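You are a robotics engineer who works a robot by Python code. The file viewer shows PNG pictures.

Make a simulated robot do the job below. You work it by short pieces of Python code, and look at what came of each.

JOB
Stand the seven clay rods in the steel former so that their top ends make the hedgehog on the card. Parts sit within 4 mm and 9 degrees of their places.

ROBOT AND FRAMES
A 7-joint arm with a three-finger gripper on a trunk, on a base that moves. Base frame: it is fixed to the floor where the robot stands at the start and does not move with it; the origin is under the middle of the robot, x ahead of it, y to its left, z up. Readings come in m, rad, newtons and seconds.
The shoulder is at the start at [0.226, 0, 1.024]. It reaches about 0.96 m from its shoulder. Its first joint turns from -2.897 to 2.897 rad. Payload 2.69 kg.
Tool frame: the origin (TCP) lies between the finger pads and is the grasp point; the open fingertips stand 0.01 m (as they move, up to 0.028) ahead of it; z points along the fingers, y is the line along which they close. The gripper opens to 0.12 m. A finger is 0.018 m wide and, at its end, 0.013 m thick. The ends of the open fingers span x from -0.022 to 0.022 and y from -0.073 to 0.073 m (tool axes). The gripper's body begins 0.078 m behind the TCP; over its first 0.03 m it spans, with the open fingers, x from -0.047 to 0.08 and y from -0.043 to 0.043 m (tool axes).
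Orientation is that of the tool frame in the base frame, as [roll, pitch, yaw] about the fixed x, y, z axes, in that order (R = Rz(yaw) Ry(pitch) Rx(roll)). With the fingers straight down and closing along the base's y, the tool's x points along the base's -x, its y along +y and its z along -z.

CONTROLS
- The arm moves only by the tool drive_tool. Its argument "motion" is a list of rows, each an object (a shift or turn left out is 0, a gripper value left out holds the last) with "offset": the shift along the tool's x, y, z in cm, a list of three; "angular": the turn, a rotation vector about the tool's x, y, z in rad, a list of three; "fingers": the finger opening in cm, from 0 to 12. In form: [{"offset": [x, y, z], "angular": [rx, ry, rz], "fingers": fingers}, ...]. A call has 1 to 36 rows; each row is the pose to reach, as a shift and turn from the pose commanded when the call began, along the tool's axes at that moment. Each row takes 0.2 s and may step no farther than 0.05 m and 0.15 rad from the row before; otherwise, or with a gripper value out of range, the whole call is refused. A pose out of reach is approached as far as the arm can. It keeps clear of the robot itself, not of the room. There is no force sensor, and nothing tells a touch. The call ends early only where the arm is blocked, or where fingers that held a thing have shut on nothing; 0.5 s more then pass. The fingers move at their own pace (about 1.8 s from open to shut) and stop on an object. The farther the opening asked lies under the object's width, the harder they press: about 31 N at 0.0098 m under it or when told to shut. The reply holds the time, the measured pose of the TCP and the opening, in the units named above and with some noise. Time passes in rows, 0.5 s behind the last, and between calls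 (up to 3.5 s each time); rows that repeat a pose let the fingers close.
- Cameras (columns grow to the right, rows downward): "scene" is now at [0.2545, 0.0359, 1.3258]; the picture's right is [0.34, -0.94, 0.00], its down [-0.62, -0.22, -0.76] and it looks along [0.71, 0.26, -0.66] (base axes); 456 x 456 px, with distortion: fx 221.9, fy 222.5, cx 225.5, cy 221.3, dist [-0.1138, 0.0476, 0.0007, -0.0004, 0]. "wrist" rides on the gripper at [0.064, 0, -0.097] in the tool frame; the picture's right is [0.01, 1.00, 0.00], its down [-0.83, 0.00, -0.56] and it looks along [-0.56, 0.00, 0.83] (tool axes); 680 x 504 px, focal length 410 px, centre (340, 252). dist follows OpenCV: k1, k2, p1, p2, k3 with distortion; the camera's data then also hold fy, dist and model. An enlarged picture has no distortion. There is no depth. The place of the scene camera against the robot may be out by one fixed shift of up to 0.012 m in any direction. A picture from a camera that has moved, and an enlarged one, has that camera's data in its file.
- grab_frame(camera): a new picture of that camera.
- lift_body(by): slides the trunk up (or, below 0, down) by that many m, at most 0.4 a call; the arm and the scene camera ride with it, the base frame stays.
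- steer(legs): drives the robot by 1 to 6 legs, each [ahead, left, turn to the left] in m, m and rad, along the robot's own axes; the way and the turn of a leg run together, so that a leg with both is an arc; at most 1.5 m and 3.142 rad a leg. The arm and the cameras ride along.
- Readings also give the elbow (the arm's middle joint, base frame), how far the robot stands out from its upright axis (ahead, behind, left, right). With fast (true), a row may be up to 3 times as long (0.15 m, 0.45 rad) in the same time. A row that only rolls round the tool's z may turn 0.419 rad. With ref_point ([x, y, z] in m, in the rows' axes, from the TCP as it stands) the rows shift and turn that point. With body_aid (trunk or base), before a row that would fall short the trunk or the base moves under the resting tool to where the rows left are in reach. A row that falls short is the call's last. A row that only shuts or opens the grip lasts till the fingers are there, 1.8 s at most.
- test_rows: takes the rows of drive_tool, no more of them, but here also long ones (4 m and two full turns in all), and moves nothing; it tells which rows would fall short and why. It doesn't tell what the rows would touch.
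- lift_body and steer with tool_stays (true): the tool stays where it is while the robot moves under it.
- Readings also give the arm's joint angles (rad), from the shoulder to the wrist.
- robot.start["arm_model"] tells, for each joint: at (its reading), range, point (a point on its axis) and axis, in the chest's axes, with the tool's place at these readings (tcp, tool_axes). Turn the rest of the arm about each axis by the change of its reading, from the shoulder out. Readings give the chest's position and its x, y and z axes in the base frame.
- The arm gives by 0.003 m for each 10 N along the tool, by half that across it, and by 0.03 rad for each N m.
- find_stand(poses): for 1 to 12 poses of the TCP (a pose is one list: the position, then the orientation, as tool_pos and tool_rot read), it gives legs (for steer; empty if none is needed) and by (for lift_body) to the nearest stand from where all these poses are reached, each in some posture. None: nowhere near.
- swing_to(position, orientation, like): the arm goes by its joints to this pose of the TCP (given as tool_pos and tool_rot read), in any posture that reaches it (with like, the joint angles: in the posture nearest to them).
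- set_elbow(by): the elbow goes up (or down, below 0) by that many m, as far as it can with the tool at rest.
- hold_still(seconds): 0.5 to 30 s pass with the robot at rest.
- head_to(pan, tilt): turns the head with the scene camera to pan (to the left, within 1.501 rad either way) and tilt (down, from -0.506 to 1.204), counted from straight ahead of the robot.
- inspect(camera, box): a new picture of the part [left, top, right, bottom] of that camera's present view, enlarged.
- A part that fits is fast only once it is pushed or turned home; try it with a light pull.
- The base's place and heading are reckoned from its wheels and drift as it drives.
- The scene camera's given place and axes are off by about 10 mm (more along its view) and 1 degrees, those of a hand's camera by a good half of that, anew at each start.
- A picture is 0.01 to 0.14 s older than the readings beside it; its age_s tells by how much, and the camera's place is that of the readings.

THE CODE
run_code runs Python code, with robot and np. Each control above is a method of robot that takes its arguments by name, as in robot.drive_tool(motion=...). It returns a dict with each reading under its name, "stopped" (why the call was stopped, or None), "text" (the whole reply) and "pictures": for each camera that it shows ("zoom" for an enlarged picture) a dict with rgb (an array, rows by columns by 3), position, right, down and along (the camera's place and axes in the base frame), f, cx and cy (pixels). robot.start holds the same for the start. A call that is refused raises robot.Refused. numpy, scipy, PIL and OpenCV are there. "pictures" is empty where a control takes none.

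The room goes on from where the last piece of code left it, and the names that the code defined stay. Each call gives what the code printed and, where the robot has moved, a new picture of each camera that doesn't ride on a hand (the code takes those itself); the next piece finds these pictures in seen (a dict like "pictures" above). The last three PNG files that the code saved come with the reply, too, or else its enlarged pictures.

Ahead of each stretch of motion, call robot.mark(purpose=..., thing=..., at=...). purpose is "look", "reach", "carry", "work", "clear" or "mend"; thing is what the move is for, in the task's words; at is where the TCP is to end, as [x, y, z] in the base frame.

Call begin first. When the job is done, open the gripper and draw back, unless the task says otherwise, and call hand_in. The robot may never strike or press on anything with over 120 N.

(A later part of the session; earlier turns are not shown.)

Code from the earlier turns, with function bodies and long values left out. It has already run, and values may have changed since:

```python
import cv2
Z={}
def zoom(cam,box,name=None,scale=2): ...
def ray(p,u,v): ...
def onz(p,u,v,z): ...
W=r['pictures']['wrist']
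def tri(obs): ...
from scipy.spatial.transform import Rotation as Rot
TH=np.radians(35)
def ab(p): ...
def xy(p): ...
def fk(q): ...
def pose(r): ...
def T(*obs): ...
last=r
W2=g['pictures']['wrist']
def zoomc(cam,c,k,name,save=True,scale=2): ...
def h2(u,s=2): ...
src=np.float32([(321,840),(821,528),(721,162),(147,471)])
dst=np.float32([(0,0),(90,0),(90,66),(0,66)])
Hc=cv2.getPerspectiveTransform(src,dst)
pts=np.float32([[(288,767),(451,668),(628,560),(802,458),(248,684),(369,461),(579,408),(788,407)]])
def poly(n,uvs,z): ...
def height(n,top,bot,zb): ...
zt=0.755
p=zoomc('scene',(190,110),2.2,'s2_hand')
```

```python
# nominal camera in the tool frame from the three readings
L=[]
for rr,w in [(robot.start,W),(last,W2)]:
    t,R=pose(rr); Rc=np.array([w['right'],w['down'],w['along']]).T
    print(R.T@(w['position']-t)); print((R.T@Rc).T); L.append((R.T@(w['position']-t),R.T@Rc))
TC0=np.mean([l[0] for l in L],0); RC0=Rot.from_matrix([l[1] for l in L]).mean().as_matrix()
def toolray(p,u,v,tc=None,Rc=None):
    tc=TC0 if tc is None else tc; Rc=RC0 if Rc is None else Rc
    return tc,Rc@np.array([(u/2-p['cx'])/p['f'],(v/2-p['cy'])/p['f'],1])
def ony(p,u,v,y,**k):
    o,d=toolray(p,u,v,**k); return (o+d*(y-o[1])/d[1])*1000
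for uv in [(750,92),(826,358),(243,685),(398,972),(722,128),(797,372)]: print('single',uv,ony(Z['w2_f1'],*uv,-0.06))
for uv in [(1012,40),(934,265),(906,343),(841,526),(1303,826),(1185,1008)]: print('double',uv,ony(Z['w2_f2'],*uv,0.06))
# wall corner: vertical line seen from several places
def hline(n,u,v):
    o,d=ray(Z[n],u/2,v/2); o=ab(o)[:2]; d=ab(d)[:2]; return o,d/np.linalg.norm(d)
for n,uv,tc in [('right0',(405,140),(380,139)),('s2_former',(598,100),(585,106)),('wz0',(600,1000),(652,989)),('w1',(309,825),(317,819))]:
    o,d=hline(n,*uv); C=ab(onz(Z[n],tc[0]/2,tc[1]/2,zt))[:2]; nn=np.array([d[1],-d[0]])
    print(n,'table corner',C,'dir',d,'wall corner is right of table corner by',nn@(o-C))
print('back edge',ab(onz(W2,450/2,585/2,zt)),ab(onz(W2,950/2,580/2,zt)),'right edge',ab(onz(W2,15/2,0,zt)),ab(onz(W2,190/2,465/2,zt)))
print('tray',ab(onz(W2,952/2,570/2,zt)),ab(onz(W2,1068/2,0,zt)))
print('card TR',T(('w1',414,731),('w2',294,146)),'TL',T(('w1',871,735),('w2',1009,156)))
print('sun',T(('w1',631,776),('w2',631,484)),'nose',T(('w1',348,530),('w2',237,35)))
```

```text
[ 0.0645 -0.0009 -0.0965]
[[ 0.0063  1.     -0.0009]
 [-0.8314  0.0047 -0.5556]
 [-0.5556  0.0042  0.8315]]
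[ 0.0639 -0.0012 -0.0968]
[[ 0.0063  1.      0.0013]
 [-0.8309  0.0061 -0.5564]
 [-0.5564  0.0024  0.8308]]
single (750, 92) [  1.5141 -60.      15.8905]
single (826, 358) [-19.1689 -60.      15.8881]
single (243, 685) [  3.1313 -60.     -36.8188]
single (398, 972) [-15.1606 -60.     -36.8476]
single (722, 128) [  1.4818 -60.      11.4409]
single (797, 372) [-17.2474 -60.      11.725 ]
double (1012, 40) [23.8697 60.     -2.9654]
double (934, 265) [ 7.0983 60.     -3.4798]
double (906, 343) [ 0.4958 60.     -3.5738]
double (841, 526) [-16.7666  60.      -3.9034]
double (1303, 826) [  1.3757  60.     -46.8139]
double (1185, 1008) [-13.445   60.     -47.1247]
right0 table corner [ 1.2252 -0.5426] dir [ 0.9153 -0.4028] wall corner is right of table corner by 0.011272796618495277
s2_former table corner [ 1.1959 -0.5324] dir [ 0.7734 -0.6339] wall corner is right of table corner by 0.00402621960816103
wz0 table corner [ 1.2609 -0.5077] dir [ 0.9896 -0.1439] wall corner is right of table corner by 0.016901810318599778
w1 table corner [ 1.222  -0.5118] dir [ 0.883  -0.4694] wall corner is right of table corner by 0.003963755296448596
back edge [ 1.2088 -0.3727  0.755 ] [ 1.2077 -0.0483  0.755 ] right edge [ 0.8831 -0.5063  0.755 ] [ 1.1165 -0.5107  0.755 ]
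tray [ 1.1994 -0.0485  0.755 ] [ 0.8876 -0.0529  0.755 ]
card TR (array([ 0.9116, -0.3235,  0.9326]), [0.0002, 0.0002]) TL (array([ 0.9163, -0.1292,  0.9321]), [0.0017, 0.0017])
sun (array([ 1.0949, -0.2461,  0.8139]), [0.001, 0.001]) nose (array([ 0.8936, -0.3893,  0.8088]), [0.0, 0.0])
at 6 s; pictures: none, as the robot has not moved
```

```python
lib=r'''
import numpy as np, cv2, copy
from scipy.spatial.transform import Rotation as Rot
from scipy.optimize import least_squares
from scipy.ndimage import map_coordinates, gaussian_filter1d
from PIL import Image
# all in mm, world = room frame (a,b,z)
RW=Rot.from_euler('z',-TH).as_matrix()
def Rz(t): c,s=np.cos(t),np.sin(t); return np.array([[c,-s,0],[s,c,0],[0,0,1.]])
def ex(v): return cv2.Rodrigues(np.array(v,float))[0]
SKY=('cloud','mid','sun')
def shape(n,P):
    w,hl,hr=P['S_'+n]
    if n in SKY: return np.array([[0,-hl],[w,-hr],[w,0],[0,0.]])
    return np.array([[0,0],[w,0],[w,hr],[0,hl]])
def toolpose(V,P):
    d=P.get('V_'+V['name'],np.zeros(6)); return V['t']+d[:3],ex(d[3:]*1e-3)@V['R']
def camtool(P): return TC0*1000+P['cam'][:3],ex(P['cam'][3:]*1e-3)@RC0
def campose(V,P):
    t,R=toolpose(V,P)
    if V['cam']=='scene':
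        return t+P['scam'][:3],ex(P['scam'][3:]*1e-3)@R
    tc,Rc=camtool(P); return t+R@tc,R@Rc
FLIP=np.diag([-1.,1,-1])
def rodpose(n,key,V,P):
    p=P[key]
    if key.startswith('H_'):   # held: pose in the flipped tool frame, about the top centre
        t,R=toolpose(V,P); Rl=FLIP@ex([np.radians(p[4]),np.radians(p[5]),0])@Rz(np.radians(p[3]))
        c=np.r_[shape(n,P).mean(0),P['h'][0]]
        return t+R@(FLIP@p[:3]-Rl@c),R@Rl
    z=P['zt'][0]+(P['fz'][0] if key.startswith('F_') else 0)
    R=Rz(np.radians(p[2])); c=np.r_[shape(n,P).mean(0),0]
    return np.array([p[0],p[1],z])-R@c,R
def formerpose(P):
    R=Rz(np.radians(P['fp'][2])); return np.array([P['fp'][0],P['fp'][1],P['zt'][0]+P['fz'][0]])-R@np.r_[P['fs'][:2]/2,0],R
def prism(poly,z0,z1,t,R):
    n=len(poly); return np.r_[np.c_[poly,np.full(n,z0)],np.c_[poly,np.full(n,z1)]]@R.T+t
def rect(x0,y0,x1,y1): return np.array([[x0,y0],[x1,y0],[x1,y1],[x0,y1]],float)
def verts(n,V,P):
    if n=='former':
        t,R=formerpose(P); W,H,k=P['fs']; hw=P['fz'][1]
        return np.r_[prism(rect(0,0,W,H),0,hw,t,R),prism(rect(-k,-k,W+k,H+k),0,hw,t,R)]
    t,R=rodpose(n,V['st'][n],V,P); return prism(shape(n,P),0,P['h'][0],t,R)
E_ROD=[(i,(i+1)%4) for i in range(4)]+[(4+i,4+(i+1)%4) for i in range(4)]+[(i,i+4) for i in range(4)]
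E_FOR=E_ROD[:8]+[(8+i,8+(i+1)%4) for i in range(4)]
def tipz(op): return 28-58+np.sqrt(58**2-(op/2-18)**2)
def occluders(V,P):
    O=[verts(n,V,P) for n in V['st']]
    t,R=formerpose(P); W,H,k=P['fs']; hw=P['fz'][1]
    for r in [rect(-k,-k,W+k,0),rect(-k,H,W+k,H+k),rect(-k,-k,0,H+k),rect(W,-k,W+k,H+k)]: O.append(prism(r,0,hw,t,R))
    O.append(CARD(P))
    t,R=V['tool'] if V['cam']=='scene' else toolpose(V,P); o=V['op']/2; z=tipz(V['op']); m=1.5 if V['cam']=='wrist' else 3
    for r in [rect(-9-m,-o-15,9+m,-o+m/2),rect(4-m,o-m/2,22+m,o+15),rect(-22-m,o-m/2,-4+m,o+15)]: O.append(prism(r,-80,z+m,t,R))
    for r in [rect(-14,-o-21,14,-o),rect(-27,o,27,o+21)]: O.append(prism(r,-80,z-45,t,R))
    return O
def planes(v):
    F=[(0,2,1),(4,5,6)]+[(i,(i+1)%4,i+4) for i in range(4)]; c=v.mean(0); N=[];D=[]
    for a,b,d in F:
        n=np.cross(v[b]-v[a],v[d]-v[a]); n/=np.linalg.norm(n)
        if n@(c-v[a])>0:n=-n
        N.append(n);D.append(n@v[a])
    return np.array(N),np.array(D)
def visible(X,o,PL,eps=0.03):
    ok=np.ones(len(X),bool)
    for N,D in PL:
        a=(N@o-D+eps)[None,:]; b=(X-o)@N.T
        with np.errstate(all='ignore'): s=-a/b
        lo=np.where(b<0,s,-np.inf).max(1); hi=np.where(b>0,s,np.inf).min(1)
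        ok&=~((np.maximum(lo,0)<np.minimum(hi,1)))
    return ok
def proj(X,o,Rc,p):
    Y=(X-o)@Rc; return np.c_[p['f']*Y[:,0]/Y[:,2]+p['cx'],p['f']*Y[:,1]/Y[:,2]+p['cy']],Y[:,2]
def measure(V,P,rng=1.0,only=None,thr=5):
    o,Rc=campose(V,P); PL=[planes(v) for v in occluders(V,P)]
    M=[m for m in V.get('M',[]) if only is not None and m[0] not in only]
    for n,p in V['pics']:
        if only is not None and n not in only: continue
        if n!='former' and n not in V['st']: continue
        v=verts(n,V,P); img=p['rgb'].astype(np.float32); Hh,Ww=img.shape[:2]
        EE=E_FOR if n=='former' else E_ROD
        allv=[]
        for e,(i,j) in enumerate(EE):
            L=np.linalg.norm(v[j]-v[i]); s=np.linspace(0,1,int(L/0.3)); X=v[i]+s[:,None]*(v[j]-v[i]); allv.append(proj(X[visible(X,o,PL)],o,Rc,p)[0])
        for e,(i,j) in enumerate(EE):
            if (n,e) in V.get('skip',()): continue
            L=np.linalg.norm(v[j]-v[i]); s=np.linspace(1.2/L,1-1.2/L,max(12,int(L/0.6))); X=v[i]+s[:,None]*(v[j]-v[i])
            uv,z=proj(X,o,Rc,p)
            if z.min()<10: continue
            k=p['f']/z.mean(); R=max(3,int(rng*k))
            ok=visible(X,o,PL)&(uv[:,0]>R+3)&(uv[:,0]<Ww-R-3)&(uv[:,1]>R+3)&(uv[:,1]<Hh-R-3)
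            oth=np.vstack([a for q,a in enumerate(allv) if q!=e])
            if len(oth): ok&=np.linalg.norm(uv[:,None]-oth[None],axis=2).min(1)>max(3.5,min(rng,1.0)*k*1.2)
            if ok.sum()<7: continue
            uv=uv[ok]; d=uv[-1]-uv[0]; ln=np.linalg.norm(d)
            if ln<10: continue
            d/=ln; nn=np.array([-d[1],d[0]]); r=np.arange(-R-2,R+2.01,0.5)
            pr=0
            for a in (-2,-1,0,1,2):
                Q=uv[:,None]+r[None,:,None]*nn+a*d-0.5
                pr=pr+np.stack([map_coordinates(img[...,c],[Q[...,1],Q[...,0]],order=1,mode='nearest') for c in range(3)],-1)/5
            g=np.linalg.norm(gaussian_filter1d(pr,1.6,axis=1,order=1),axis=2)*2*2.5
            al=(uv-uv[0])@d/ln
            # best straight line through the gradient ridge
            c=np.arange(-R,R+.01,max(0.5,R/20)); gs=np.minimum(g,40)**0.7
            off=c[:,None,None]*(1-al)+c[None,:,None]*al; idx=np.rint((off-r[0])*2).astype(int)
            sc=gs[np.arange(len(al)),idx].mean(2)*(1-0.15*(c[:,None]**2+c[None]**2)/R**2/2)
            a,b=np.unravel_index(sc.argmax(),sc.shape); i0=idx[a,b]
            ys=[];ws=[]
            for q in range(len(al)):
                lo=max(1,i0[q]-3);hi=min(len(r)-1,i0[q]+4); m=lo+g[q,lo:hi].argmax(); den=g[q,m-1]-2*g[q,m]+g[q,m+1]
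                good=den<0 and g[q,m]>=max(g[q,m-1],g[q,m+1]) and g[q,m]>thr
                ys.append(r[m]+(0.25*(g[q,m-1]-g[q,m+1])/den if good else 0)); ws.append(good)
            ys=np.array(ys);ws=np.array(ws)
            for it in range(3):
                if ws.sum()<6:break
                cf=np.polyfit(al[ws],ys[ws],1); ws&=abs(np.polyval(cf,al)-ys)<(1.0,0.7,0.6)[it]
            if ws.sum()<max(6,0.55*len(al)): continue
            a2=np.array([al[ws].min(),al[ws].max()]); q=uv[0]+a2[:,None]*ln*d+np.polyval(cf,a2)[:,None]*nn
            rays=np.c_[(q[:,0]-p['cx'])/p['f'],(q[:,1]-p['cy'])/p['f'],[1,1]]
            sg=np.hypot(0.06,0.4/k)*(2 if (n!='former' and e<4) else 1)*max(1,(20/ws.sum())**.5)
            M.append((n,i,j,rays*z.mean(),sg,e))
    V['M']=M; return len(M)
def resid(V,P,raw=False):
    if not V.get('M'): return np.zeros(0)
    o,Rc=campose(V,P); vs={n:(verts(n,V,P)-o)@Rc for n in {m[0] for m in V['M']}}
    A=np.array([vs[m[0]][m[1]] for m in V['M']]);B=np.array([vs[m[0]][m[2]] for m in V['M']])
    N=np.cross(A,B);N/=np.linalg.norm(N,axis=1)[:,None]
    r=np.einsum('ijk,ik->ij',np.array([m[3] for m in V['M']]),N)
    return r if raw else (r/np.array([m[4] for m in V['M']])[:,None]).ravel()
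def deps(V):
    ns={m[0] for m in V.get('M',[])}
    return {'cam' if V['cam']=='wrist' else 'scam','zt','h','fz','fp','fs','V_'+V['name']}|{'S_'+n for n in ns}|{V['st'][n] for n in ns if n!='former'}
def solve(views,P,free,PRI,it=8,c=2.0):
    free=[k for k in dict.fromkeys(free) if k in P]; ix={};n=0
    for k in free: P[k]=np.array(P[k],float); ix[k]=n;n+=len(P[k])
    for _ in range(it):
        Hs=np.eye(n)*1e-6;g=np.zeros(n)
        for V in views:
            r=resid(V,P)
            if not len(r): continue
            cols=[];J=[]
            for k in deps(V)&set(free):
                for i in range(len(P[k])):
                    P[k][i]+=1e-3;J.append((resid(V,P)-r)*1e3);P[k][i]-=1e-3;cols.append(ix[k]+i)
            if not cols: continue
            J=np.array(J).T; cc=max(c,1.5*np.median(abs(r))) if _ else 50; w=1/(1+(r/cc)**2)
            Hs[np.ix_(cols,cols)]+=J.T@(J*w[:,None]);g[cols]+=J.T@(w*r)
        for k in free:
            if k in PRI:
                m,s=PRI[k]; s=np.ones(len(P[k]))*s; sl=np.arange(ix[k],ix[k]+len(P[k])); Hs[sl,sl]+=1/s**2; g[sl]+=(P[k]-m)/s**2
        dx=-np.linalg.solve(Hs,g)
        for k in free:P[k]=P[k]+dx[ix[k]:ix[k]+len(P[k])]
        if abs(dx).max()<3e-3 and _>1:break
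    sd=np.sqrt(np.diag(np.linalg.inv(Hs)))
    return {k:sd[ix[k]:ix[k]+len(P[k])] for k in free}
def overlay(V,P,p,sc=1,meas=True):
    im=cv2.resize(p['rgb'],None,fx=sc,fy=sc,interpolation=cv2.INTER_CUBIC).copy(); o,Rc=campose(V,P); PL=[planes(v) for v in occluders(V,P)]
    for n in list(V['st'])+['former']:
        v=verts(n,V,P)
        for i,j in (E_FOR if n=='former' else E_ROD):
            uv,z=proj(v[[i,j]],o,Rc,p)
            if z.min()<10: continue
            s=np.linspace(0,1,max(3,min(400,int(np.linalg.norm(uv[0]-uv[1])*sc/7)))); X=v[i]+s[:,None]*(v[j]-v[i])
            for u in proj(X[visible(X,o,PL)],o,Rc,p)[0]:
                if abs(u).max()<5000: cv2.circle(im,tuple(int(x) for x in (u*sc-.5)*16),16,(255,0,0),-1,cv2.LINE_AA,4)
    if meas:
        for m in V.get('M',[]):
            for r in m[3]:
                u=np.array([p['f']*r[0]/r[2]+p['cx'],p['f']*r[1]/r[2]+p['cy']])
                if abs(u).max()<5000: cv2.circle(im,tuple(int(x) for x in (u*sc-.5)*16),56,(255,255,0),1,cv2.LINE_AA,4)
    return im
def capture(name,cam,P,st,r,objs=None,margin=9):
    p=robot.grab_frame(camera=cam)['pictures'][cam]
    Rc=RW@Rot.from_matrix(np.array([p['right'],p['down'],p['along']]).T).as_matrix(); o=RW@p['position']*1000
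    t1=RW@np.array(r['tool_pos'])*1000; R1=RW@Rot.from_euler('xyz',r['tool_rot']).as_matrix()
    V=dict(name=name,cam=cam,st=dict(st),op=r['gripper_width']*1000,full=p,pics=[],read=(t1,R1),camread=(o,Rc),cmd=copy.deepcopy(globals().get('CMD')),q=r['joint angles'])
    if cam=='wrist':
        R2=Rc@RC0.T; t2=o-R2@TC0*1000
        V['t']=(t1+t2)/2; V['R']=Rot.from_matrix([R1,R2]).mean().as_matrix()
    else: V['t']=o;V['R']=Rc;V['tool']=(t1,R1)
    P['V_'+name]=np.zeros(6); PRI['V_'+name]=(np.zeros(6),np.array([.35,.35,.35,.8,.8,.8]) if cam=='wrist' else np.array([.6,.6,.6,1,1,1]))
    o,Rc=campose(V,P); Hh,Ww=p['rgb'].shape[:2]
    for n in (objs or list(st)+['former']):
        Y=(verts(n,V,P)-o)@Rc
        if Y[:,2].min()<15: continue
        x=Y[:,:2]/Y[:,2:]
        if cam=='scene': r2=(x**2).sum(1)[:,None]; x=x*(1-0.1138*r2+0.0476*r2**2)
        uv=x*p['f']+[p['cx'],p['cy']]; m=margin*p['f']/Y[:,2].mean()
        lo=np.maximum(uv.min(0)-m,0);hi=np.minimum(uv.max(0)+m,[Ww,Hh])
        if (hi-lo).min()<m+6: continue
        k=min(6,Ww/(hi-lo)[0],Hh/(hi-lo)[1]); sz=np.array([Ww,Hh])/k; l=np.clip((lo+hi)/2-sz/2,0,np.array([Ww,Hh])-sz)
        if k<1.15 and cam=='wrist': V['pics'].append((n,p)); continue
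        z=robot.inspect(camera=cam,box=[int(round(x)) for x in (*l,*(l+sz))])['pictures']['zoom']; V['pics'].append((n,z))
    VIEWS[name]=V; return V
def sheet(V,P,fn,names=None,cols=3,sc=0.66):
    ims=[cv2.resize(overlay(V,P,p),None,fx=sc,fy=sc,interpolation=cv2.INTER_AREA) for n,p in V['pics'] if names is None or n in names]
    while len(ims)%cols: ims.append(ims[0]*0)
    Image.fromarray(np.vstack([np.hstack(ims[i:i+cols]) for i in range(0,len(ims),cols)])).save(fn)
def report(V,P):
    r=resid(V,P,True); ns=[m[0] for m in V['M']]
    print(V['name'],{n:(ns.count(n),round(float(np.sqrt((r[[x==n for x in ns]]**2).mean())),2)) for n in dict.fromkeys(ns)},np.round(P['V_'+V['name']],2))
'''
open('lib.py','w').write(lib); exec(lib)
def CARD(P):
    z=P['zt'][0]; f=np.array([[822,-330,z],[826,-124,z],[922,-124,z+166],[918,-330,z+166.]])
    return np.r_[f,f+[6,0,-3]]
P=dict(cam=np.zeros(6),scam=np.zeros(6),zt=np.array([755.]),h=np.array([35.6]),fz=np.array([8.,18]),fp=np.array([1052.8,-374,-89.7]),fs=np.array([86.2,66.2,6.]))
for n,s in dict(grass=(85.8,13.8,13.8),dark=(25.3,15,35.9),body=(29.3,36,27.3),head=(30,27,9),cloud=(25.1,35.4,14.2),mid=(29.3,13.8,22.9),sun=(30.2,23,41.3)).items(): P['S_'+n]=np.array(s,float)
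for n,s in dict(grass=(1042.8,-118.1,177.9),dark=(1123.7,-186.9,48.6),body=(1163,-427,56.5),head=(905.4,-393.2,-137.2),cloud=(1142.4,-115.4,105.5),mid=(838,-430,-77),sun=(1105.8,-250,-27.2)).items(): P['T_'+n]=np.array(s,float)
NAMES=['sun','cloud','dark','head','mid','body','grass']
ST={n:'T_'+n for n in NAMES}; VIEWS={}
PRI=dict(cam=(np.zeros(6),np.array([5,5,5,10,10,10.])),scam=(np.zeros(6),np.array([15,15,15,20,20,20.])),zt=(np.array([755.]),15))
for k in P:
    if k[:2] in('S_',) or k in('h','fz','fs'): PRI[k]=(P[k].copy(),3.)
print(poly('w2_body',[(822,624),(727,806),(452,690)],0.791))
V=capture('a0','wrist',P,ST,last,margin=12); print(verts('body',V,P)[4:])
Vs=capture('s0','scene',P,ST,last,margin=30)
measure(V,P,1.5); sheet(V,P,'ov.png')
```

```text
w2_body c [ 1.1735 -0.4247] len [27.3 28.1 39.2] dir [ -32.7 -122.5  101.6]
[[ 1.1632 -0.407 ]
 [ 1.1862 -0.4218]
 [ 1.1711 -0.4454]]
[[1168.1104 -447.9508  790.6   ]
 [1184.2821 -423.518   790.6   ]
 [1161.517  -408.4501  790.6   ]
 [1138.0905 -428.0811  790.6   ]]
at 6 s; pictures: ov.png
```

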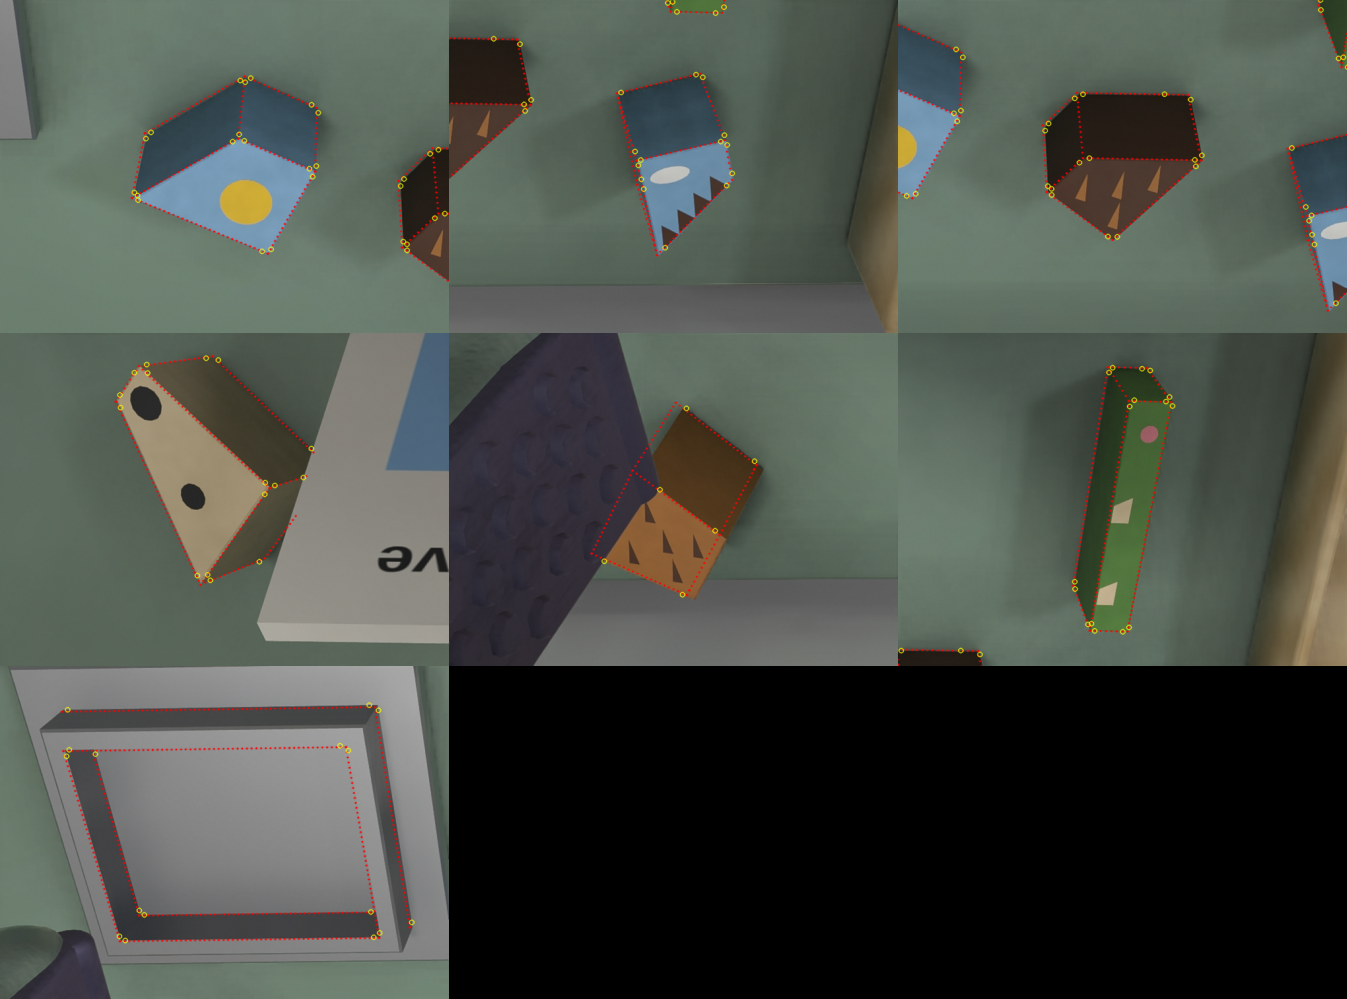

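```python
P['T_body']+=[1.8,1.8,0]
# start from the finger-based camera offset
d=np.array([1.5,-5.5,4.0]); P['cam'][:3]=d; PRI['cam']=(np.r_[d,0,0,0],np.array([2,2,2,10,10,10.]))
sh=V['R']@d
for k in P:
    if k.startswith('T_') or k=='fp': P[k][:2]+=sh[:2]
P['zt']+=sh[2]
def allfree(views): return [k for V in views for k in sorted(deps(V))]
for rng in (1.5,0.7):
    measure(V,P,rng); sd=solve([V],P,allfree([V]),PRI)
report(V,P)
# scene camera start from hand-read corners
obs=[('s2_former',(305,522),'former',7),('s2_former',(567,388),'former',6),('s2_former',(711,534),'former',5),('s2_former',(442,679),'former',4),('s2_right',(273,299),'head',7),('s2_left',(151,284),'cloud',4),('s2_former',(385,158),'body',5),('s2_left',(366,784),'grass',5)]
def f(x):
    P['scam']=x; o,Rc=campose(Vs,P)
    return np.concatenate([proj(verts(n,Vs,P)[[i]],o,Rc,Z[im])[0][0]-np.array(uv)/2 for im,uv,n,i in obs]+[x/30])
s=least_squares(f,np.zeros(6)); print(s.x,np.round(f(s.x),1))
def backz(V,p,u,v,z):
    o,Rc=campose(V,P); d=Rc@np.array([(u-p['cx'])/p['f'],(v-p['cy'])/p['f'],1]); return o+d*(z-o[2])/d[2]
P['T_mid'][:2]=np.mean([backz(Vs,Z['s2_right'],u/2,v/2,P['zt'][0]+P['h'][0]) for u,v in [(634,432),(718,488),(615,544),(566,510)]],0)[:2]
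for rng in (2,1):
    measure(Vs,P,rng); sd=solve([V,Vs],P,allfree([V,Vs]),PRI)
report(V,P);report(Vs,P)
for k in sd: print(k,np.round(P[k],2),np.round(sd[k],2))
sheet(Vs,P,'ov.png',cols=4,sc=0.7)
```

```text
a0 {'sun': (9, 0.08), 'cloud': (9, 0.04), 'dark': (8, 0.11), 'head': (8, 0.04), 'body': (4, 0.05), 'grass': (8, 0.06), 'former': (8, 0.01)} [-0.    0.    0.   -0.04  0.07  0.  ]
[-1.3959 -6.1987  0.4423 21.6632 -2.4568 14.1985] [-0.2 -0.8 -0.2 -0.1  0.5  0.6  0.5  0.7 -0.1 -0.3  0.3  0.1 -0.6 -0.1 -0.2 -0.2 -0.  -0.2  0.   0.7 -0.1  0.5]
a0 {'sun': (9, 0.08), 'cloud': (9, 0.04), 'dark': (8, 0.12), 'head': (8, 0.04), 'body': (4, 0.05), 'grass': (8, 0.06), 'former': (8, 0.02)} [ 0.    0.    0.   -0.04  0.06 -0.03]
s0 {'sun': (9, 0.13), 'cloud': (6, 0.15), 'dark': (9, 0.1), 'head': (4, 0.1), 'mid': (9, 0.55), 'body': (7, 0.16), 'grass': (6, 0.21), 'former': (8, 0.12)} [-0.   -0.01  0.    0.06 -0.01  0.03]
S_body [28.85 36.3  27.29] [0.45 0.57 0.42]
S_cloud [25.   34.64 13.67] [0.36 0.53 0.26]
S_dark [24.99 14.86 35.91] [0.37 0.26 0.52]
S_grass [85.18 13.84 13.75] [1.22 0.23 0.23]
S_head [30.14 26.92  8.79] [0.43 0.4  0.18]
S_sun [30.14 23.   41.03] [0.44 0.34 0.59]
T_body [1157.68 -433.52   57.36] [5.04 4.48 0.62]
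T_cloud [1135.31 -124.7   105.47] [4.47 3.46 0.53]
T_dark [1117.07 -195.5    48.35] [4.16 3.06 0.54]
T_grass [1036.97 -126.67  177.27] [3.32 2.9  0.52]
T_head [ 899.3  -401.43 -137.23] [2.66 3.29 0.52]
T_sun [1099.36 -258.32  -27.27] [3.95 2.96 0.53]
V_a0 [ 0.    0.    0.   -0.04  0.06 -0.03] [0.35 0.35 0.35 0.8  0.8  0.8 ]
cam [ 1.46 -5.36  3.93  6.53  9.69  3.95] [1.98 1.98 1.97 1.27 1.54 8.87]
fp [1046.88 -382.52  -89.78] [3.62 3.47 0.51]
fs [86.71 66.23  6.32] [1.24 0.95 0.13]
fz [ 6.55 18.32] [0.53 0.3 ]
h [35.86] [0.53]
zt [750.47] [6.18]
S_mid [29.09 13.92 22.88] [0.47 0.26 0.4 ]
T_mid [ 831.99 -437.99  -76.54] [2.86 3.71 0.69]
V_s0 [-0.   -0.01  0.    0.06 -0.01  0.03] [0.6 0.6 0.6 1.  1.  1. ]
scam [-2.59 -7.78  0.49 24.75 -4.7  12.45] [3.69 3.22 2.98 1.51 1.68 8.93]
at 6 s; pictures: ov.png
```

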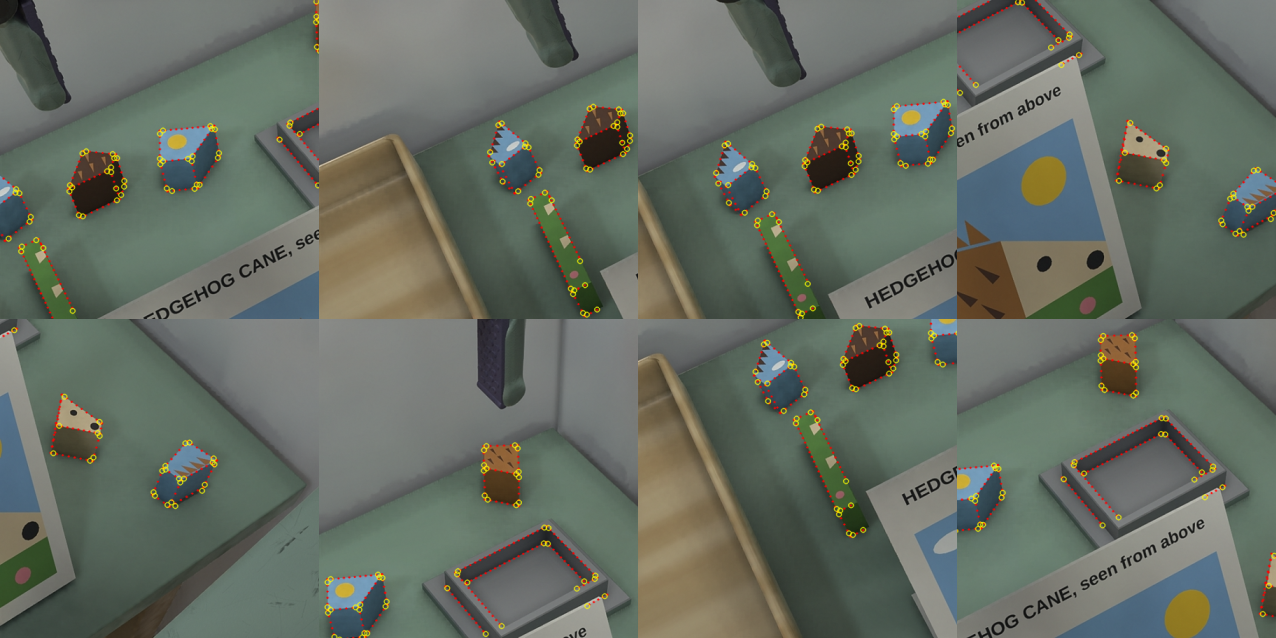

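```python
lib2=r'''
def Rpsi(psi): return Rz(np.radians(psi-90))@FLIP
def psi_of(R): return np.degrees(np.arctan2(R[1,1],R[0,1]))
def cmdR(c): return ex([*np.radians(c['tilt']),0])@Rpsi(c['psi'])
def plan(way,op=None,v=36,w=0.135,ramp=3,opspan=(0,1),blend=25,tilt=None,minrows=2):
    """way: list of (a,b,z,psi); corners are rounded; v mm/row, w rad/row"""
    K=np.array([[*CMD['t'],CMD['psi']]]+[list(x) for x in way],float); pts=[K[0]]
    for i in range(1,len(K)-1):
        l0=np.linalg.norm((K[i]-K[i-1])[:3]);l1=np.linalg.norm((K[i+1]-K[i])[:3])
        A=K[i]+(K[i-1]-K[i])*min(.5,blend/max(l0,1e-6));B=K[i]+(K[i+1]-K[i])*min(.5,blend/max(l1,1e-6))
        pts+=[(1-s)**2*A+2*s*(1-s)*K[i]+s*s*B for s in np.linspace(0,1,12)]
    pts=np.array(pts+[K[-1]]); D=np.diff(pts,axis=0)
    u=np.r_[0,np.cumsum(np.maximum(np.linalg.norm(D[:,:3],axis=1)/v,np.radians(abs(D[:,3]))/w)+1e-9)]
    n=minrows
    while True:
        sp=np.minimum(1,np.minimum(np.arange(n)+.7,np.arange(n)[::-1]+.5)/ramp)
        if sp.sum()>=u[-1]:break
        n+=1
    s=np.cumsum(sp)/sp.sum(); out=[]; tl=CMD['tilt'] if tilt is None else np.array(tilt,float)
    for x in s:
        k=[np.interp(x*u[-1],u,pts[:,j]) for j in range(4)]
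        out.append(dict(t=np.array(k[:3]),psi=k[3],tilt=CMD['tilt']+(tl-CMD['tilt'])*x,op=(op if op is not None and x>=opspan[0] else None)))
    return out
def torows(path):
    R0=cmdR(CMD); rows=[]; prev=np.zeros(3)
    for c in path:
        rv=Rot.from_matrix(R0.T@cmdR(c)).as_rotvec(); a=np.linalg.norm(rv)
        if a>1e-6:
            alt=rv*(1-2*np.pi/a)
            if np.linalg.norm(alt-prev)<np.linalg.norm(rv-prev): rv=alt
        prev=rv; row=dict(offset=[round(float(x),4) for x in R0.T@(c['t']-CMD['t'])/10],angular=[round(float(x),6) for x in rv])
        if c.get('op') is not None: row['fingers']=round(float(c['op'])/10,3)
        rows.append(row)
    return rows
def run(path):
    global last
    r=robot.drive_tool(motion=torows(path)); last=r
    CMD.update(t=path[-1]['t'].copy(),psi=path[-1]['psi'],tilt=path[-1]['tilt'].copy())
    status(r); return r
def status(r):
    t=RW@np.array(r['tool_pos'])*1000;R=RW@Rot.from_euler('xyz',r['tool_rot']).as_matrix()
    print('t',r['t'],'stopped',r['stopped'],'tcp',t.round(1),'err',(t-CMD['t']).round(1),(Rot.from_matrix(R@cmdR(CMD).T).as_rotvec()*1e3).round(1),'op',r['gripper_width'],'elbow',(ab(r['elbow'])*1000).round(),'q',r['joint angles'],'trunk',r['trunk travel left (down, up)'])
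    if r['stopped']: print(r['text'])
def grip(op): return run([dict(t=CMD['t'].copy(),psi=CMD['psi'],tilt=CMD['tilt'].copy(),op=op)])
def mark(p,thing,at): robot.mark(purpose=p,thing=thing,at=[round(float(x),4) for x in RW.T@np.array(at[:3])/1000])
def local2w(n,key,l):
    t,R=rodpose(n,key,None,P); return t+R@np.r_[l,P['h'][0]]
def fitview(V,rngs=(3,1.2,0.6),extra=()):
    for rng in rngs:
        measure(V,P,rng); loose=dict(PRI); loose['V_'+V['name']]=(np.zeros(6),np.array([3,3,3,5,5,5.]))
        solve([V],P,['V_'+V['name']]+list(extra),loose)
def ba(show=('cam','zt','h','fp','fs','fz'),remeasure=()):
    vs=list(VIEWS.values()); sd=solve(vs,P,allfree(vs),PRI)
    if remeasure:
        for V in remeasure: measure(V,P,0.5 if V['cam']=='wrist' else 1.0)
        sd=solve(vs,P,allfree(vs),PRI)
    for k in show: print(k,np.round(P[k],2),np.round(sd[k],2))
    return sd
'''
open('lib2.py','w').write(lib2); exec(lib2)
CMD=dict(t=V['t'].copy(),psi=90+np.degrees(0.595-TH),tilt=np.zeros(2)); print(CMD,psi_of(V['R']))
G=local2w('sun','T_sun',[P['S_sun'][0]/2,-13.5]); print(G)
path=plan([(1060,-250,1000,0),(G[0],G[1],895,P['T_sun'][2])],op=46,blend=70)
print(len(path)); tr=robot.test_rows(motion=torows(path)); print(tr['text'])
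```

```text
{'t': array([ 934.1892, -219.3063, 1072.2085]), 'psi': np.float64(89.09098881028399), 'tilt': array([0., 0.])} 89.0687126050492
[1100.5087 -256.0879  786.3374]
18
every row is in reach
at 6 s; pictures: scene
```

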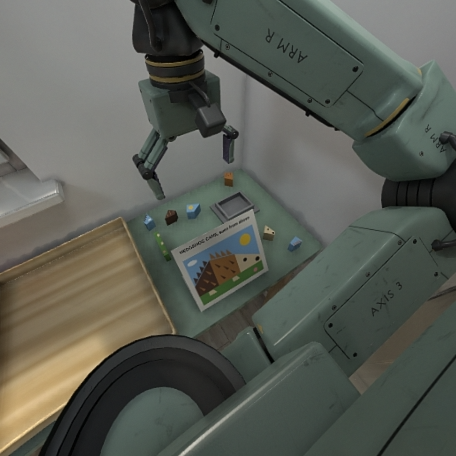

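```python
mark('reach','sky rod with the sun',[G[0],G[1],802])
r=run(path)
V=capture('a1','wrist',P,ST,last,margin=12)
fitview(V,(5,2,0.8)); report(V,P)
ba(remeasure=[V]); report(V,P)
Image.fromarray(overlay(V,P,V['full'],2)).save('ov.png')
```

```text
t 10.0 stopped None tcp [1100.3 -257.   895.3] err [-0.2 -0.9  0.3] [-0.6  3.2  3.3] op 0.0452 elbow [ 763. -385. 1136.] q [1.365, 1.881, -1.529, 1.838, -1.258, 1.534, -0.639] trunk [-0.601, 0.013]
a1 {'sun': (7, 0.07), 'dark': (3, 0.13), 'former': (6, 0.56)} [ 4.9  -1.6  -4.79  3.14  0.02 -4.85]
cam [ 0.16 -5.1   4.04  6.84 10.55  1.66] [0.72 1.06 1.97 0.94 1.06 7.33]
zt [760.42] [2.21]
h [35.] [0.15]
fp [1043.49 -377.59  -89.6 ] [0.75 0.51 0.42]
fs [84.33 64.39  6.13] [0.26 0.21 0.07]
fz [ 7.72 17.86] [0.21 0.11]
a1 {'sun': (7, 0.06), 'dark': (3, 0.07), 'former': (8, 0.04)} [-0.02 -0.02 -0.12  0.18 -0.22 -0.83]
at 10 s; pictures: scene, ov.png
```

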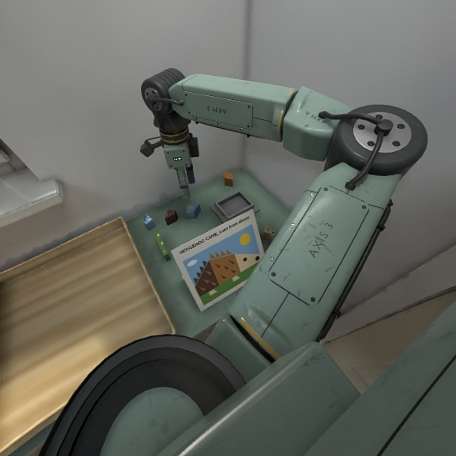

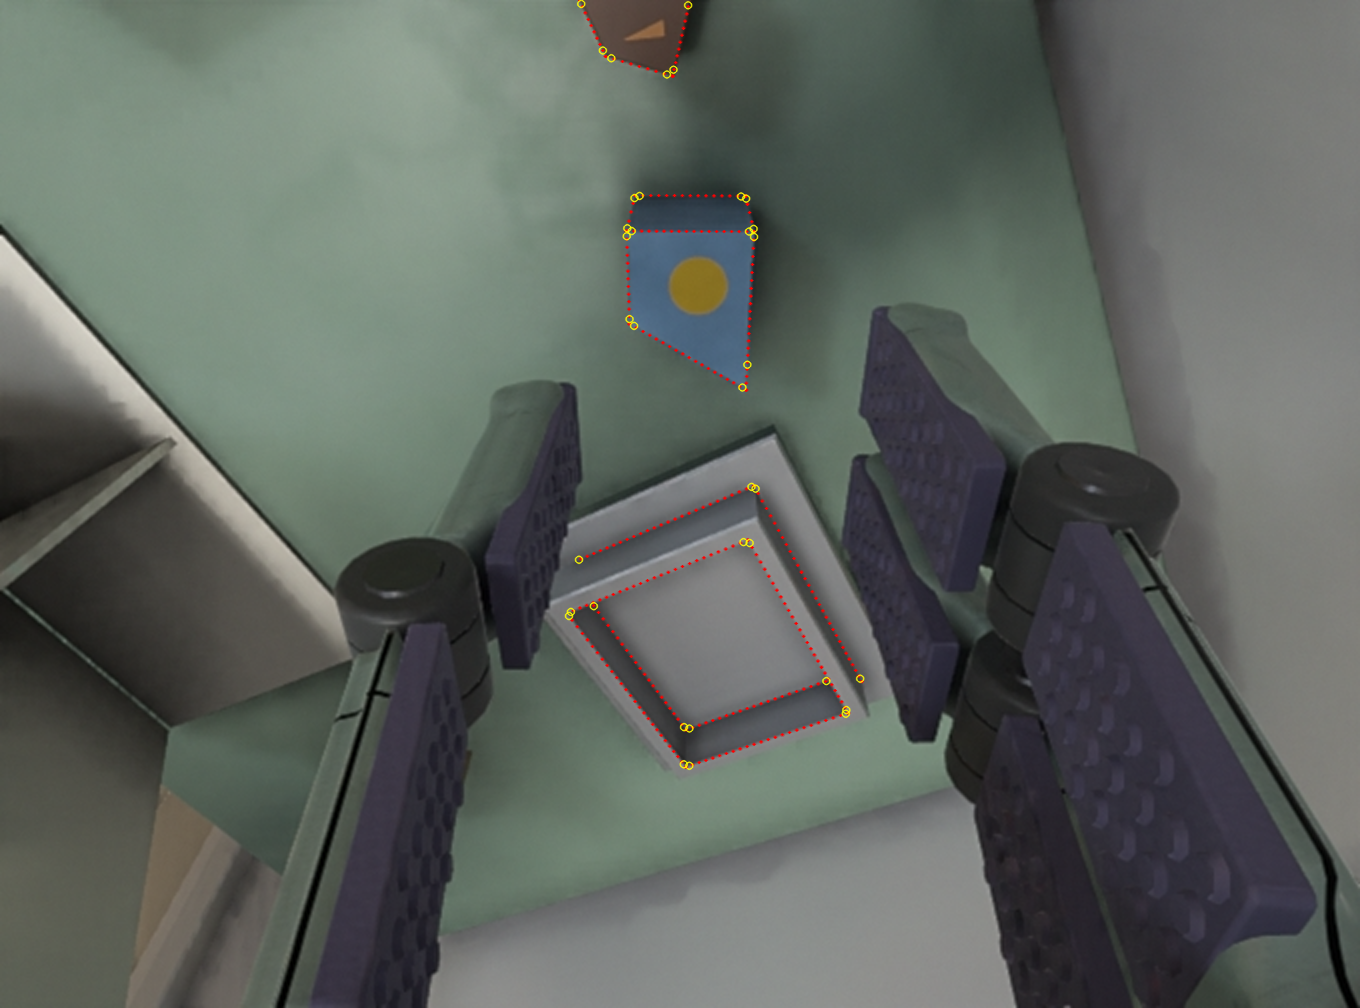

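```python
p=zoomc('wrist',(360,262),2.1,'a1_f')
for k in P:
    if k[:2] in('S_','T_'): print(k,P[k].round(2))
Vs=capture('s1','scene',P,ST,last,margin=20); measure(Vs,P,1.5); ba(remeasure=[Vs],show=('scam','zt')); report(Vs,P)
p=zoomc('scene',(186,185),6,'s1_f')
```

```text
S_grass [83.09 13.51 13.41]
S_dark [24.4  14.31 34.91]
S_body [28.17 35.42 26.62]
S_head [29.42 26.27  8.59]
S_cloud [24.39 33.78 13.33]
S_mid [28.41 13.59 22.35]
S_sun [29.44 22.39 39.98]
T_grass [1033.62 -128.49  177.44]
T_dark [1111.91 -195.38   48.46]
T_body [1152.4  -427.5    57.64]
T_head [ 900.18 -397.06 -137.05]
T_cloud [1129.52 -126.28  105.65]
T_mid [ 834.73 -433.03  -76.33]
T_sun [1094.96 -256.76  -27.13]
scam [  3.41 -10.7   -3.06  24.18  -4.4   15.46] [1.78 2.59 2.15 1.09 1.26 7.37]
zt [760.54] [2.21]
s1 {'sun': (9, 0.19), 'cloud': (6, 0.13), 'dark': (9, 0.12), 'head': (4, 0.19), 'mid': (1, 1.23), 'body': (7, 0.14), 'grass': (5, 0.17), 'former': (8, 0.5)} [ 0.1   0.02  0.09  0.07  0.06 -0.13]
at 10 s; pictures: a1_f.png, s1_f.png
```

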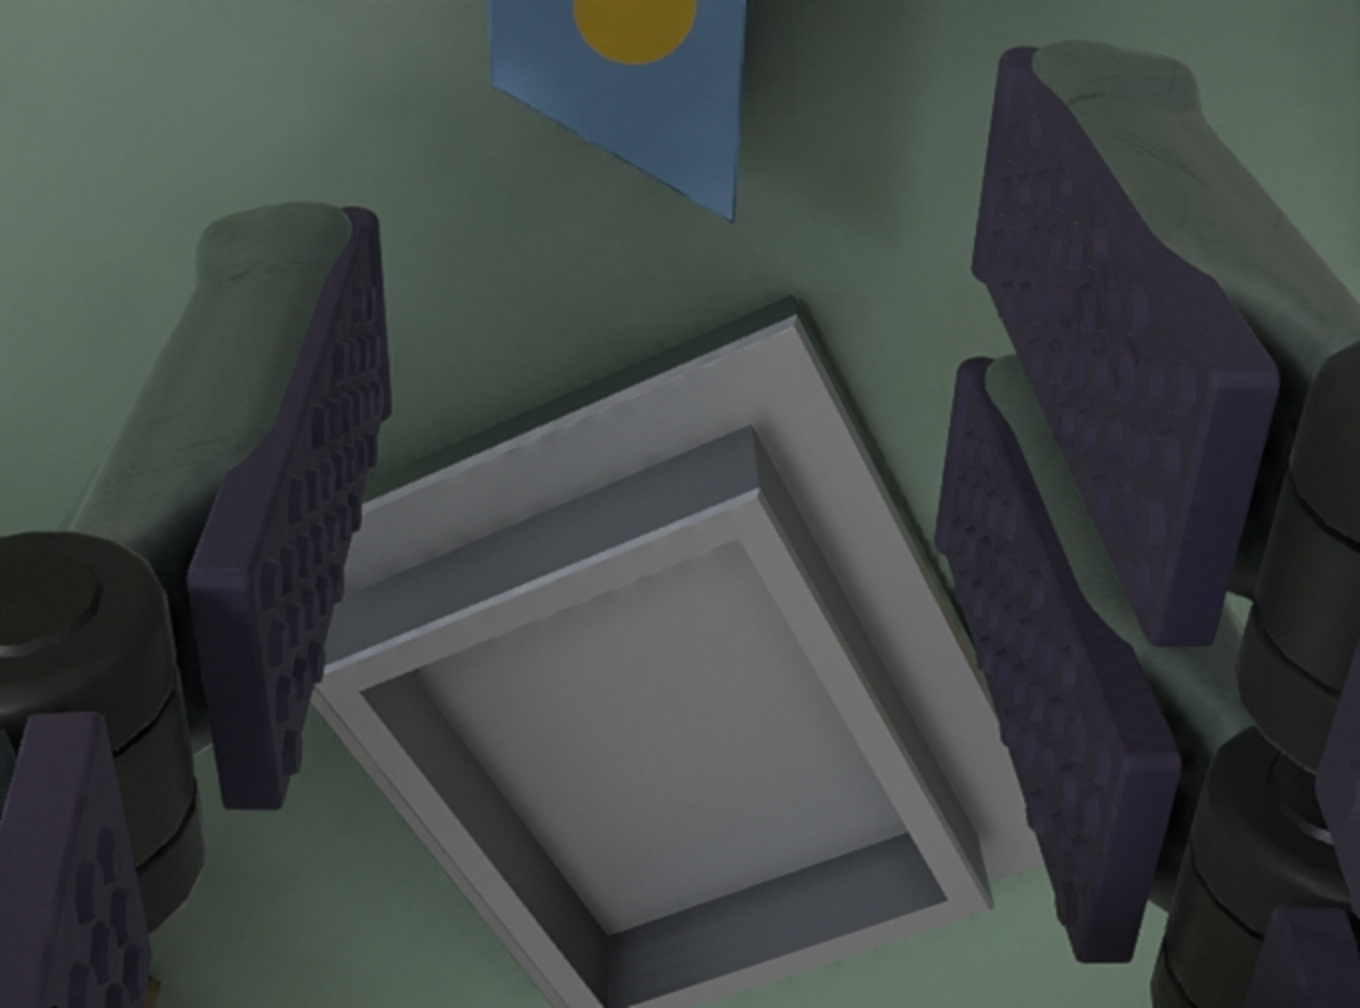

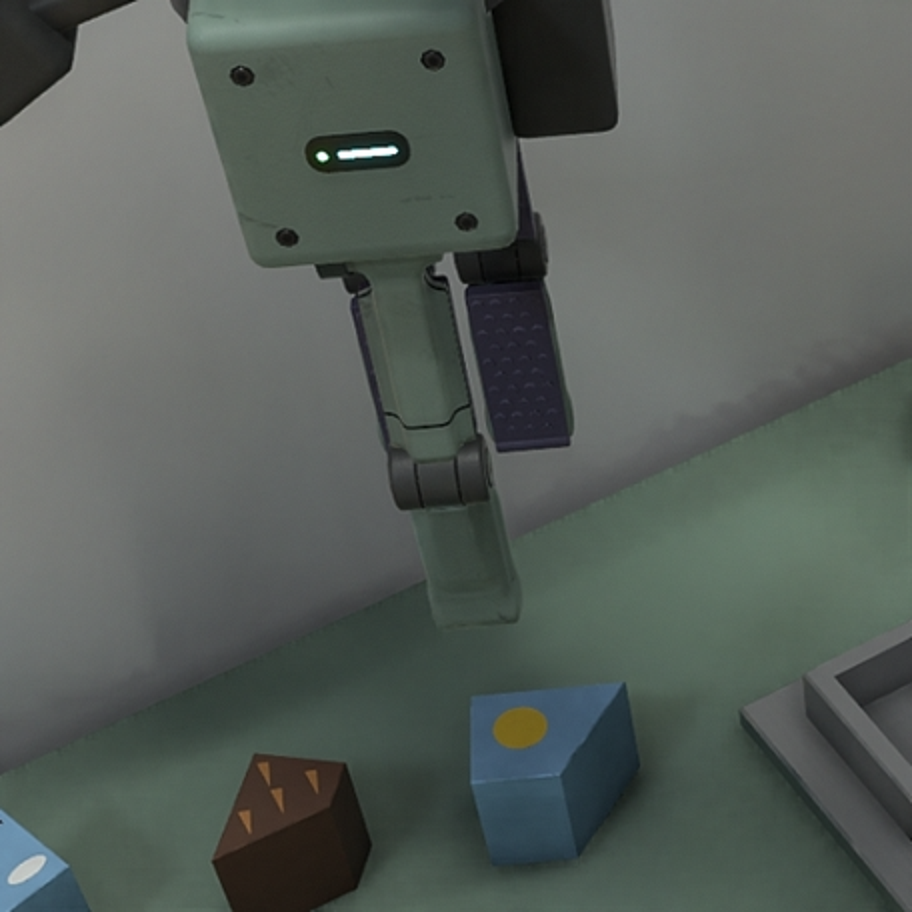

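```python
tc,Rc=camtool(P)
FO=[('w2_f1',(750,92),0,0,1,0),('w2_f1',(826,358),0,0,-1,0),('w2_f1',(243,683),0,0,1,1),('w2_f1',(398,972),0,0,-1,1),
('w2_f2',(1014,38),0,1,1,0),('w2_f2',(934,262),0,1,-1,0),('w2_f2',(906,342),0,-1,1,0),('w2_f2',(841,523),0,-1,-1,0),('w2_f2',(1303,824),0,1,1,1),
('a1_f',(377,208),1,0,1,0),('a1_f',(393,415),1,0,-1,0),('a1_f',(247,577),1,0,1,1),('a1_f',(281,808),1,0,-1,1),
('a1_f',(1001,48),1,1,1,0),('a1_f',(971,273),1,1,-1,0),('a1_f',(958,359),1,-1,1,0),('a1_f',(934,547),1,-1,-1,0),
('a1_f',(1211,378),1,1,1,1),('a1_f',(1151,646),1,1,-1,1),('a1_f',(1125,763),1,-1,1,1),('a1_f',(1079,963),1,-1,-1,1)]
def ff(x):
    dx,dy,z1,z2,hw,s,e,L,e2,rz=x; out=[]
    for im,uv,k,fi,side,up in FO:
        op=(120,45.2)[k]; y=(op/2+(e2 if up else e))*(1 if fi else -1)
        X=Rz(rz*1e-3)@np.array([fi*s+side*hw+dx,y+dy,(z1,z2)[k]-up*L])
        out+=list(proj(X[None],tc,Rc,Z[im])[0][0]-np.array(uv)/2)
    return np.r_[out,(s-13)/1]
s=least_squares(ff,[0,0,10,28,9,13,.5,45,.5,0]); print(s.x.round(2),np.sqrt(np.diag(np.linalg.inv(s.jac.T@s.jac))).round(2),s.fun.round(1))
def rayV(V,p,u,v):
    o,Rc=campose(V,P); d=Rc@np.array([(u-p['cx'])/p['f'],(v-p['cy'])/p['f'],1]); return o,d/np.linalg.norm(d)
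def triV(*obs):
    A=np.zeros((3,3));b=np.zeros(3);L=[]
    for vn,pn,u,v in obs:
        o,d=rayV(VIEWS[vn],Z[pn],u/2,v/2);M=np.eye(3)-np.outer(d,d);A+=M;b+=M@o;L.append((M,o))
    x=np.linalg.solve(A,b); return x,round(float(np.linalg.norm(L[0][0]@(x-L[0][1]))),2)
t,R=toolpose(VIEWS['a1'],P)
for a,b in [((958,359),(497,451)),((934,547),(572,446))]:
    x,e=triV(('a1','a1_f',*a),('s1','s1_f',*b)); print(R.T@(x-t),e)
print('card TR',triV(('a0','w2_head',761,872),('s0','s2_right',127,118)),'TL',triV(('a0','w2',1009,156),('s0','s2_left',449,726)))
zt_=P['zt'][0]
print('card BR',backz(VIEWS['s0'],Z['s2_right'],311/2,828/2,zt_+4),'BL',backz(VIEWS['s0'],Z['s2_card'],301/2,893/2,zt_+4))
print('table corner',backz(VIEWS['s0'],Z['s2_former'],585/2,106/2,zt_),'back',backz(VIEWS['a0'],W2,225,292.5,zt_),backz(VIEWS['a0'],W2,475,290,zt_),'right',backz(VIEWS['a0'],W2,7.5,0,zt_))
print('tray',triV(('a0','w2',972,608),('s0','s2',0,0))[1],backz(VIEWS['a0'],W2,476,285,zt_))
print('foot',backz(VIEWS['a1'],VIEWS['a1']['full'],0,115,zt_),backz(VIEWS['a1'],VIEWS['a1']['full'],167,296,zt_))
```

```text
[-10.57   0.09  23.39  49.16   8.8   12.19   6.82  55.81   5.31  51.89] [0.15 0.04 0.23 0.32 0.04 0.06 0.11 0.16 0.09 0.78] [   6.8   -3.1   -6.6  -23.5   17.5   21.3    1.4   12.4  -22.4   52.1  -19.3   29.2  -18.2   20.3  -16.1    3.4   72.5 -102.3  -16.1   -5.2  -21.9  -23.7
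    3.5   -1.9   -6.8  -13.9   11.    28.6    7.7    6.7    7.7   -4.2    4.1  -21.5  -12.1   38.6  -15.2   18.   -13.5   -1.7  -16.6  -12.1   -0.8]
[-4.3531 22.4552 27.6432] 0.22
[-22.601   22.3453  27.6646] 0.17
card TR (array([ 910.0305, -334.2243,  920.1954]), 0.06) TL (array([ 914.4065, -135.4309,  921.9074]), 0.31)
card BR [ 820.5185 -332.116   764.54  ] BL [ 825.415  -133.9933  764.54  ]
table corner [1192.54   -509.5262  760.54  ] back [1194.0338 -375.9683  760.54  ] [1191.7184  -61.923   760.54  ] right [ 877.9011 -508.2314  760.54  ]
tray 40.29 [1183.836   -62.0165  760.54  ]
foot [ 929.0099 -165.313   760.54  ] [ 926.8721 -307.0942  760.54  ]
at 10 s; pictures: none, as the robot has not moved
```

```python
FO[8]=('w2_f2',(1303,824),0,-1,1,1)
s=least_squares(ff,[0,0,10,28,9,13,.5,45,.5,0]); print(s.x.round(2),np.sqrt(np.diag(np.linalg.inv(s.jac.T@s.jac))).round(2),s.fun.round(1))
```

```text
[-1.64 -0.43 11.53 29.76  9.03 13.19  0.84 46.76  2.51 -2.83] [0.12 0.03 0.18 0.25 0.04 0.05 0.09 0.13 0.08 0.73] [ 2.2  3.6  0.2 -2.8 -2.  -3.3  0.7  2.4 -0.9  1.9  0.4 -1.3 -1.4  3.1  0.5 -1.5  1.4 -1.1 -0.5  2.4 -1.1 -2.   0.8 -0.9 -0.   2.7  0.6  1.4  0.7 -0.7  1.
  2.1  0.9 -2.3  0.4 -3.1 -1.2  1.5 -0.7 -2.  -1.4  1.5  0.2]
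at 10 s; pictures: none, as the robot has not moved
```

```python
TIP=28.0
G=local2w('sun','T_sun',[P['S_sun'][0]/2,-13.0]); gz=G[2]+TIP-10; print(G,gz)
mark('reach','sky rod with the sun',[G[0],G[1],gz])
r=run(plan([(G[0],G[1]+0.4,850,P['T_sun'][2]),(G[0],G[1]+0.4,gz,P['T_sun'][2])],v=20,ramp=2.5))
V=capture('a2','wrist',P,ST,last); fitview(V,(2,0.8)); report(V,P); ba(remeasure=[V]); report(V,P)
t,R=toolpose(V,P); print((verts('sun',V,P)-t)@R)
Image.fromarray(overlay(V,P,V['full'],2)).save('ov.png')
p=zoomc('scene',(193,200),6,'s2_f')
```

```text
[1096.127  -254.4143  795.4956] 813.4955852365197
t 11.9 stopped None tcp [1095.1 -254.9  812.5] err [-1.  -0.9 -1. ] [-0.6  3.2  1. ] op 0.0452 elbow [ 769. -396. 1101.] q [1.361, 1.787, -1.662, 1.897, -1.391, 1.422, -0.6] trunk [-0.601, 0.013]
a2 {'sun': (7, 0.14), 'dark': (3, 0.06), 'former': (8, 0.03)} [ 0.4  -0.02  1.31  0.33 -0.04 -1.01]
cam [ 0.75 -4.9   4.03  6.58 10.75  1.66] [0.62 1.03 1.97 0.76 0.82 7.31]
zt [759.14] [2.05]
h [35.06] [0.12]
fp [1043.56 -377.79  -89.59] [0.73 0.44 0.42]
fs [84.61 64.62  6.17] [0.18 0.14 0.05]
fz [ 7.59 17.95] [0.16 0.07]
a2 {'sun': (7, 0.14), 'dark': (3, 0.03), 'former': (8, 0.02)} [ 0.19 -0.    0.36 -0.09  0.05 -0.5 ]
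[[ -7.8886 -14.8733  54.3958]
 [-25.5178  14.6467  54.3464]
 [ 14.6473  14.6217  54.2487]
 [ 14.6291 -14.8873  54.341 ]
 [ -7.974  -14.983   19.3321]
 [-25.6032  14.537   19.2826]
 [ 14.5619  14.512   19.1849]
 [ 14.5438 -14.997   19.2773]]
at 12 s; pictures: scene, ov.png, s2_f.png
```

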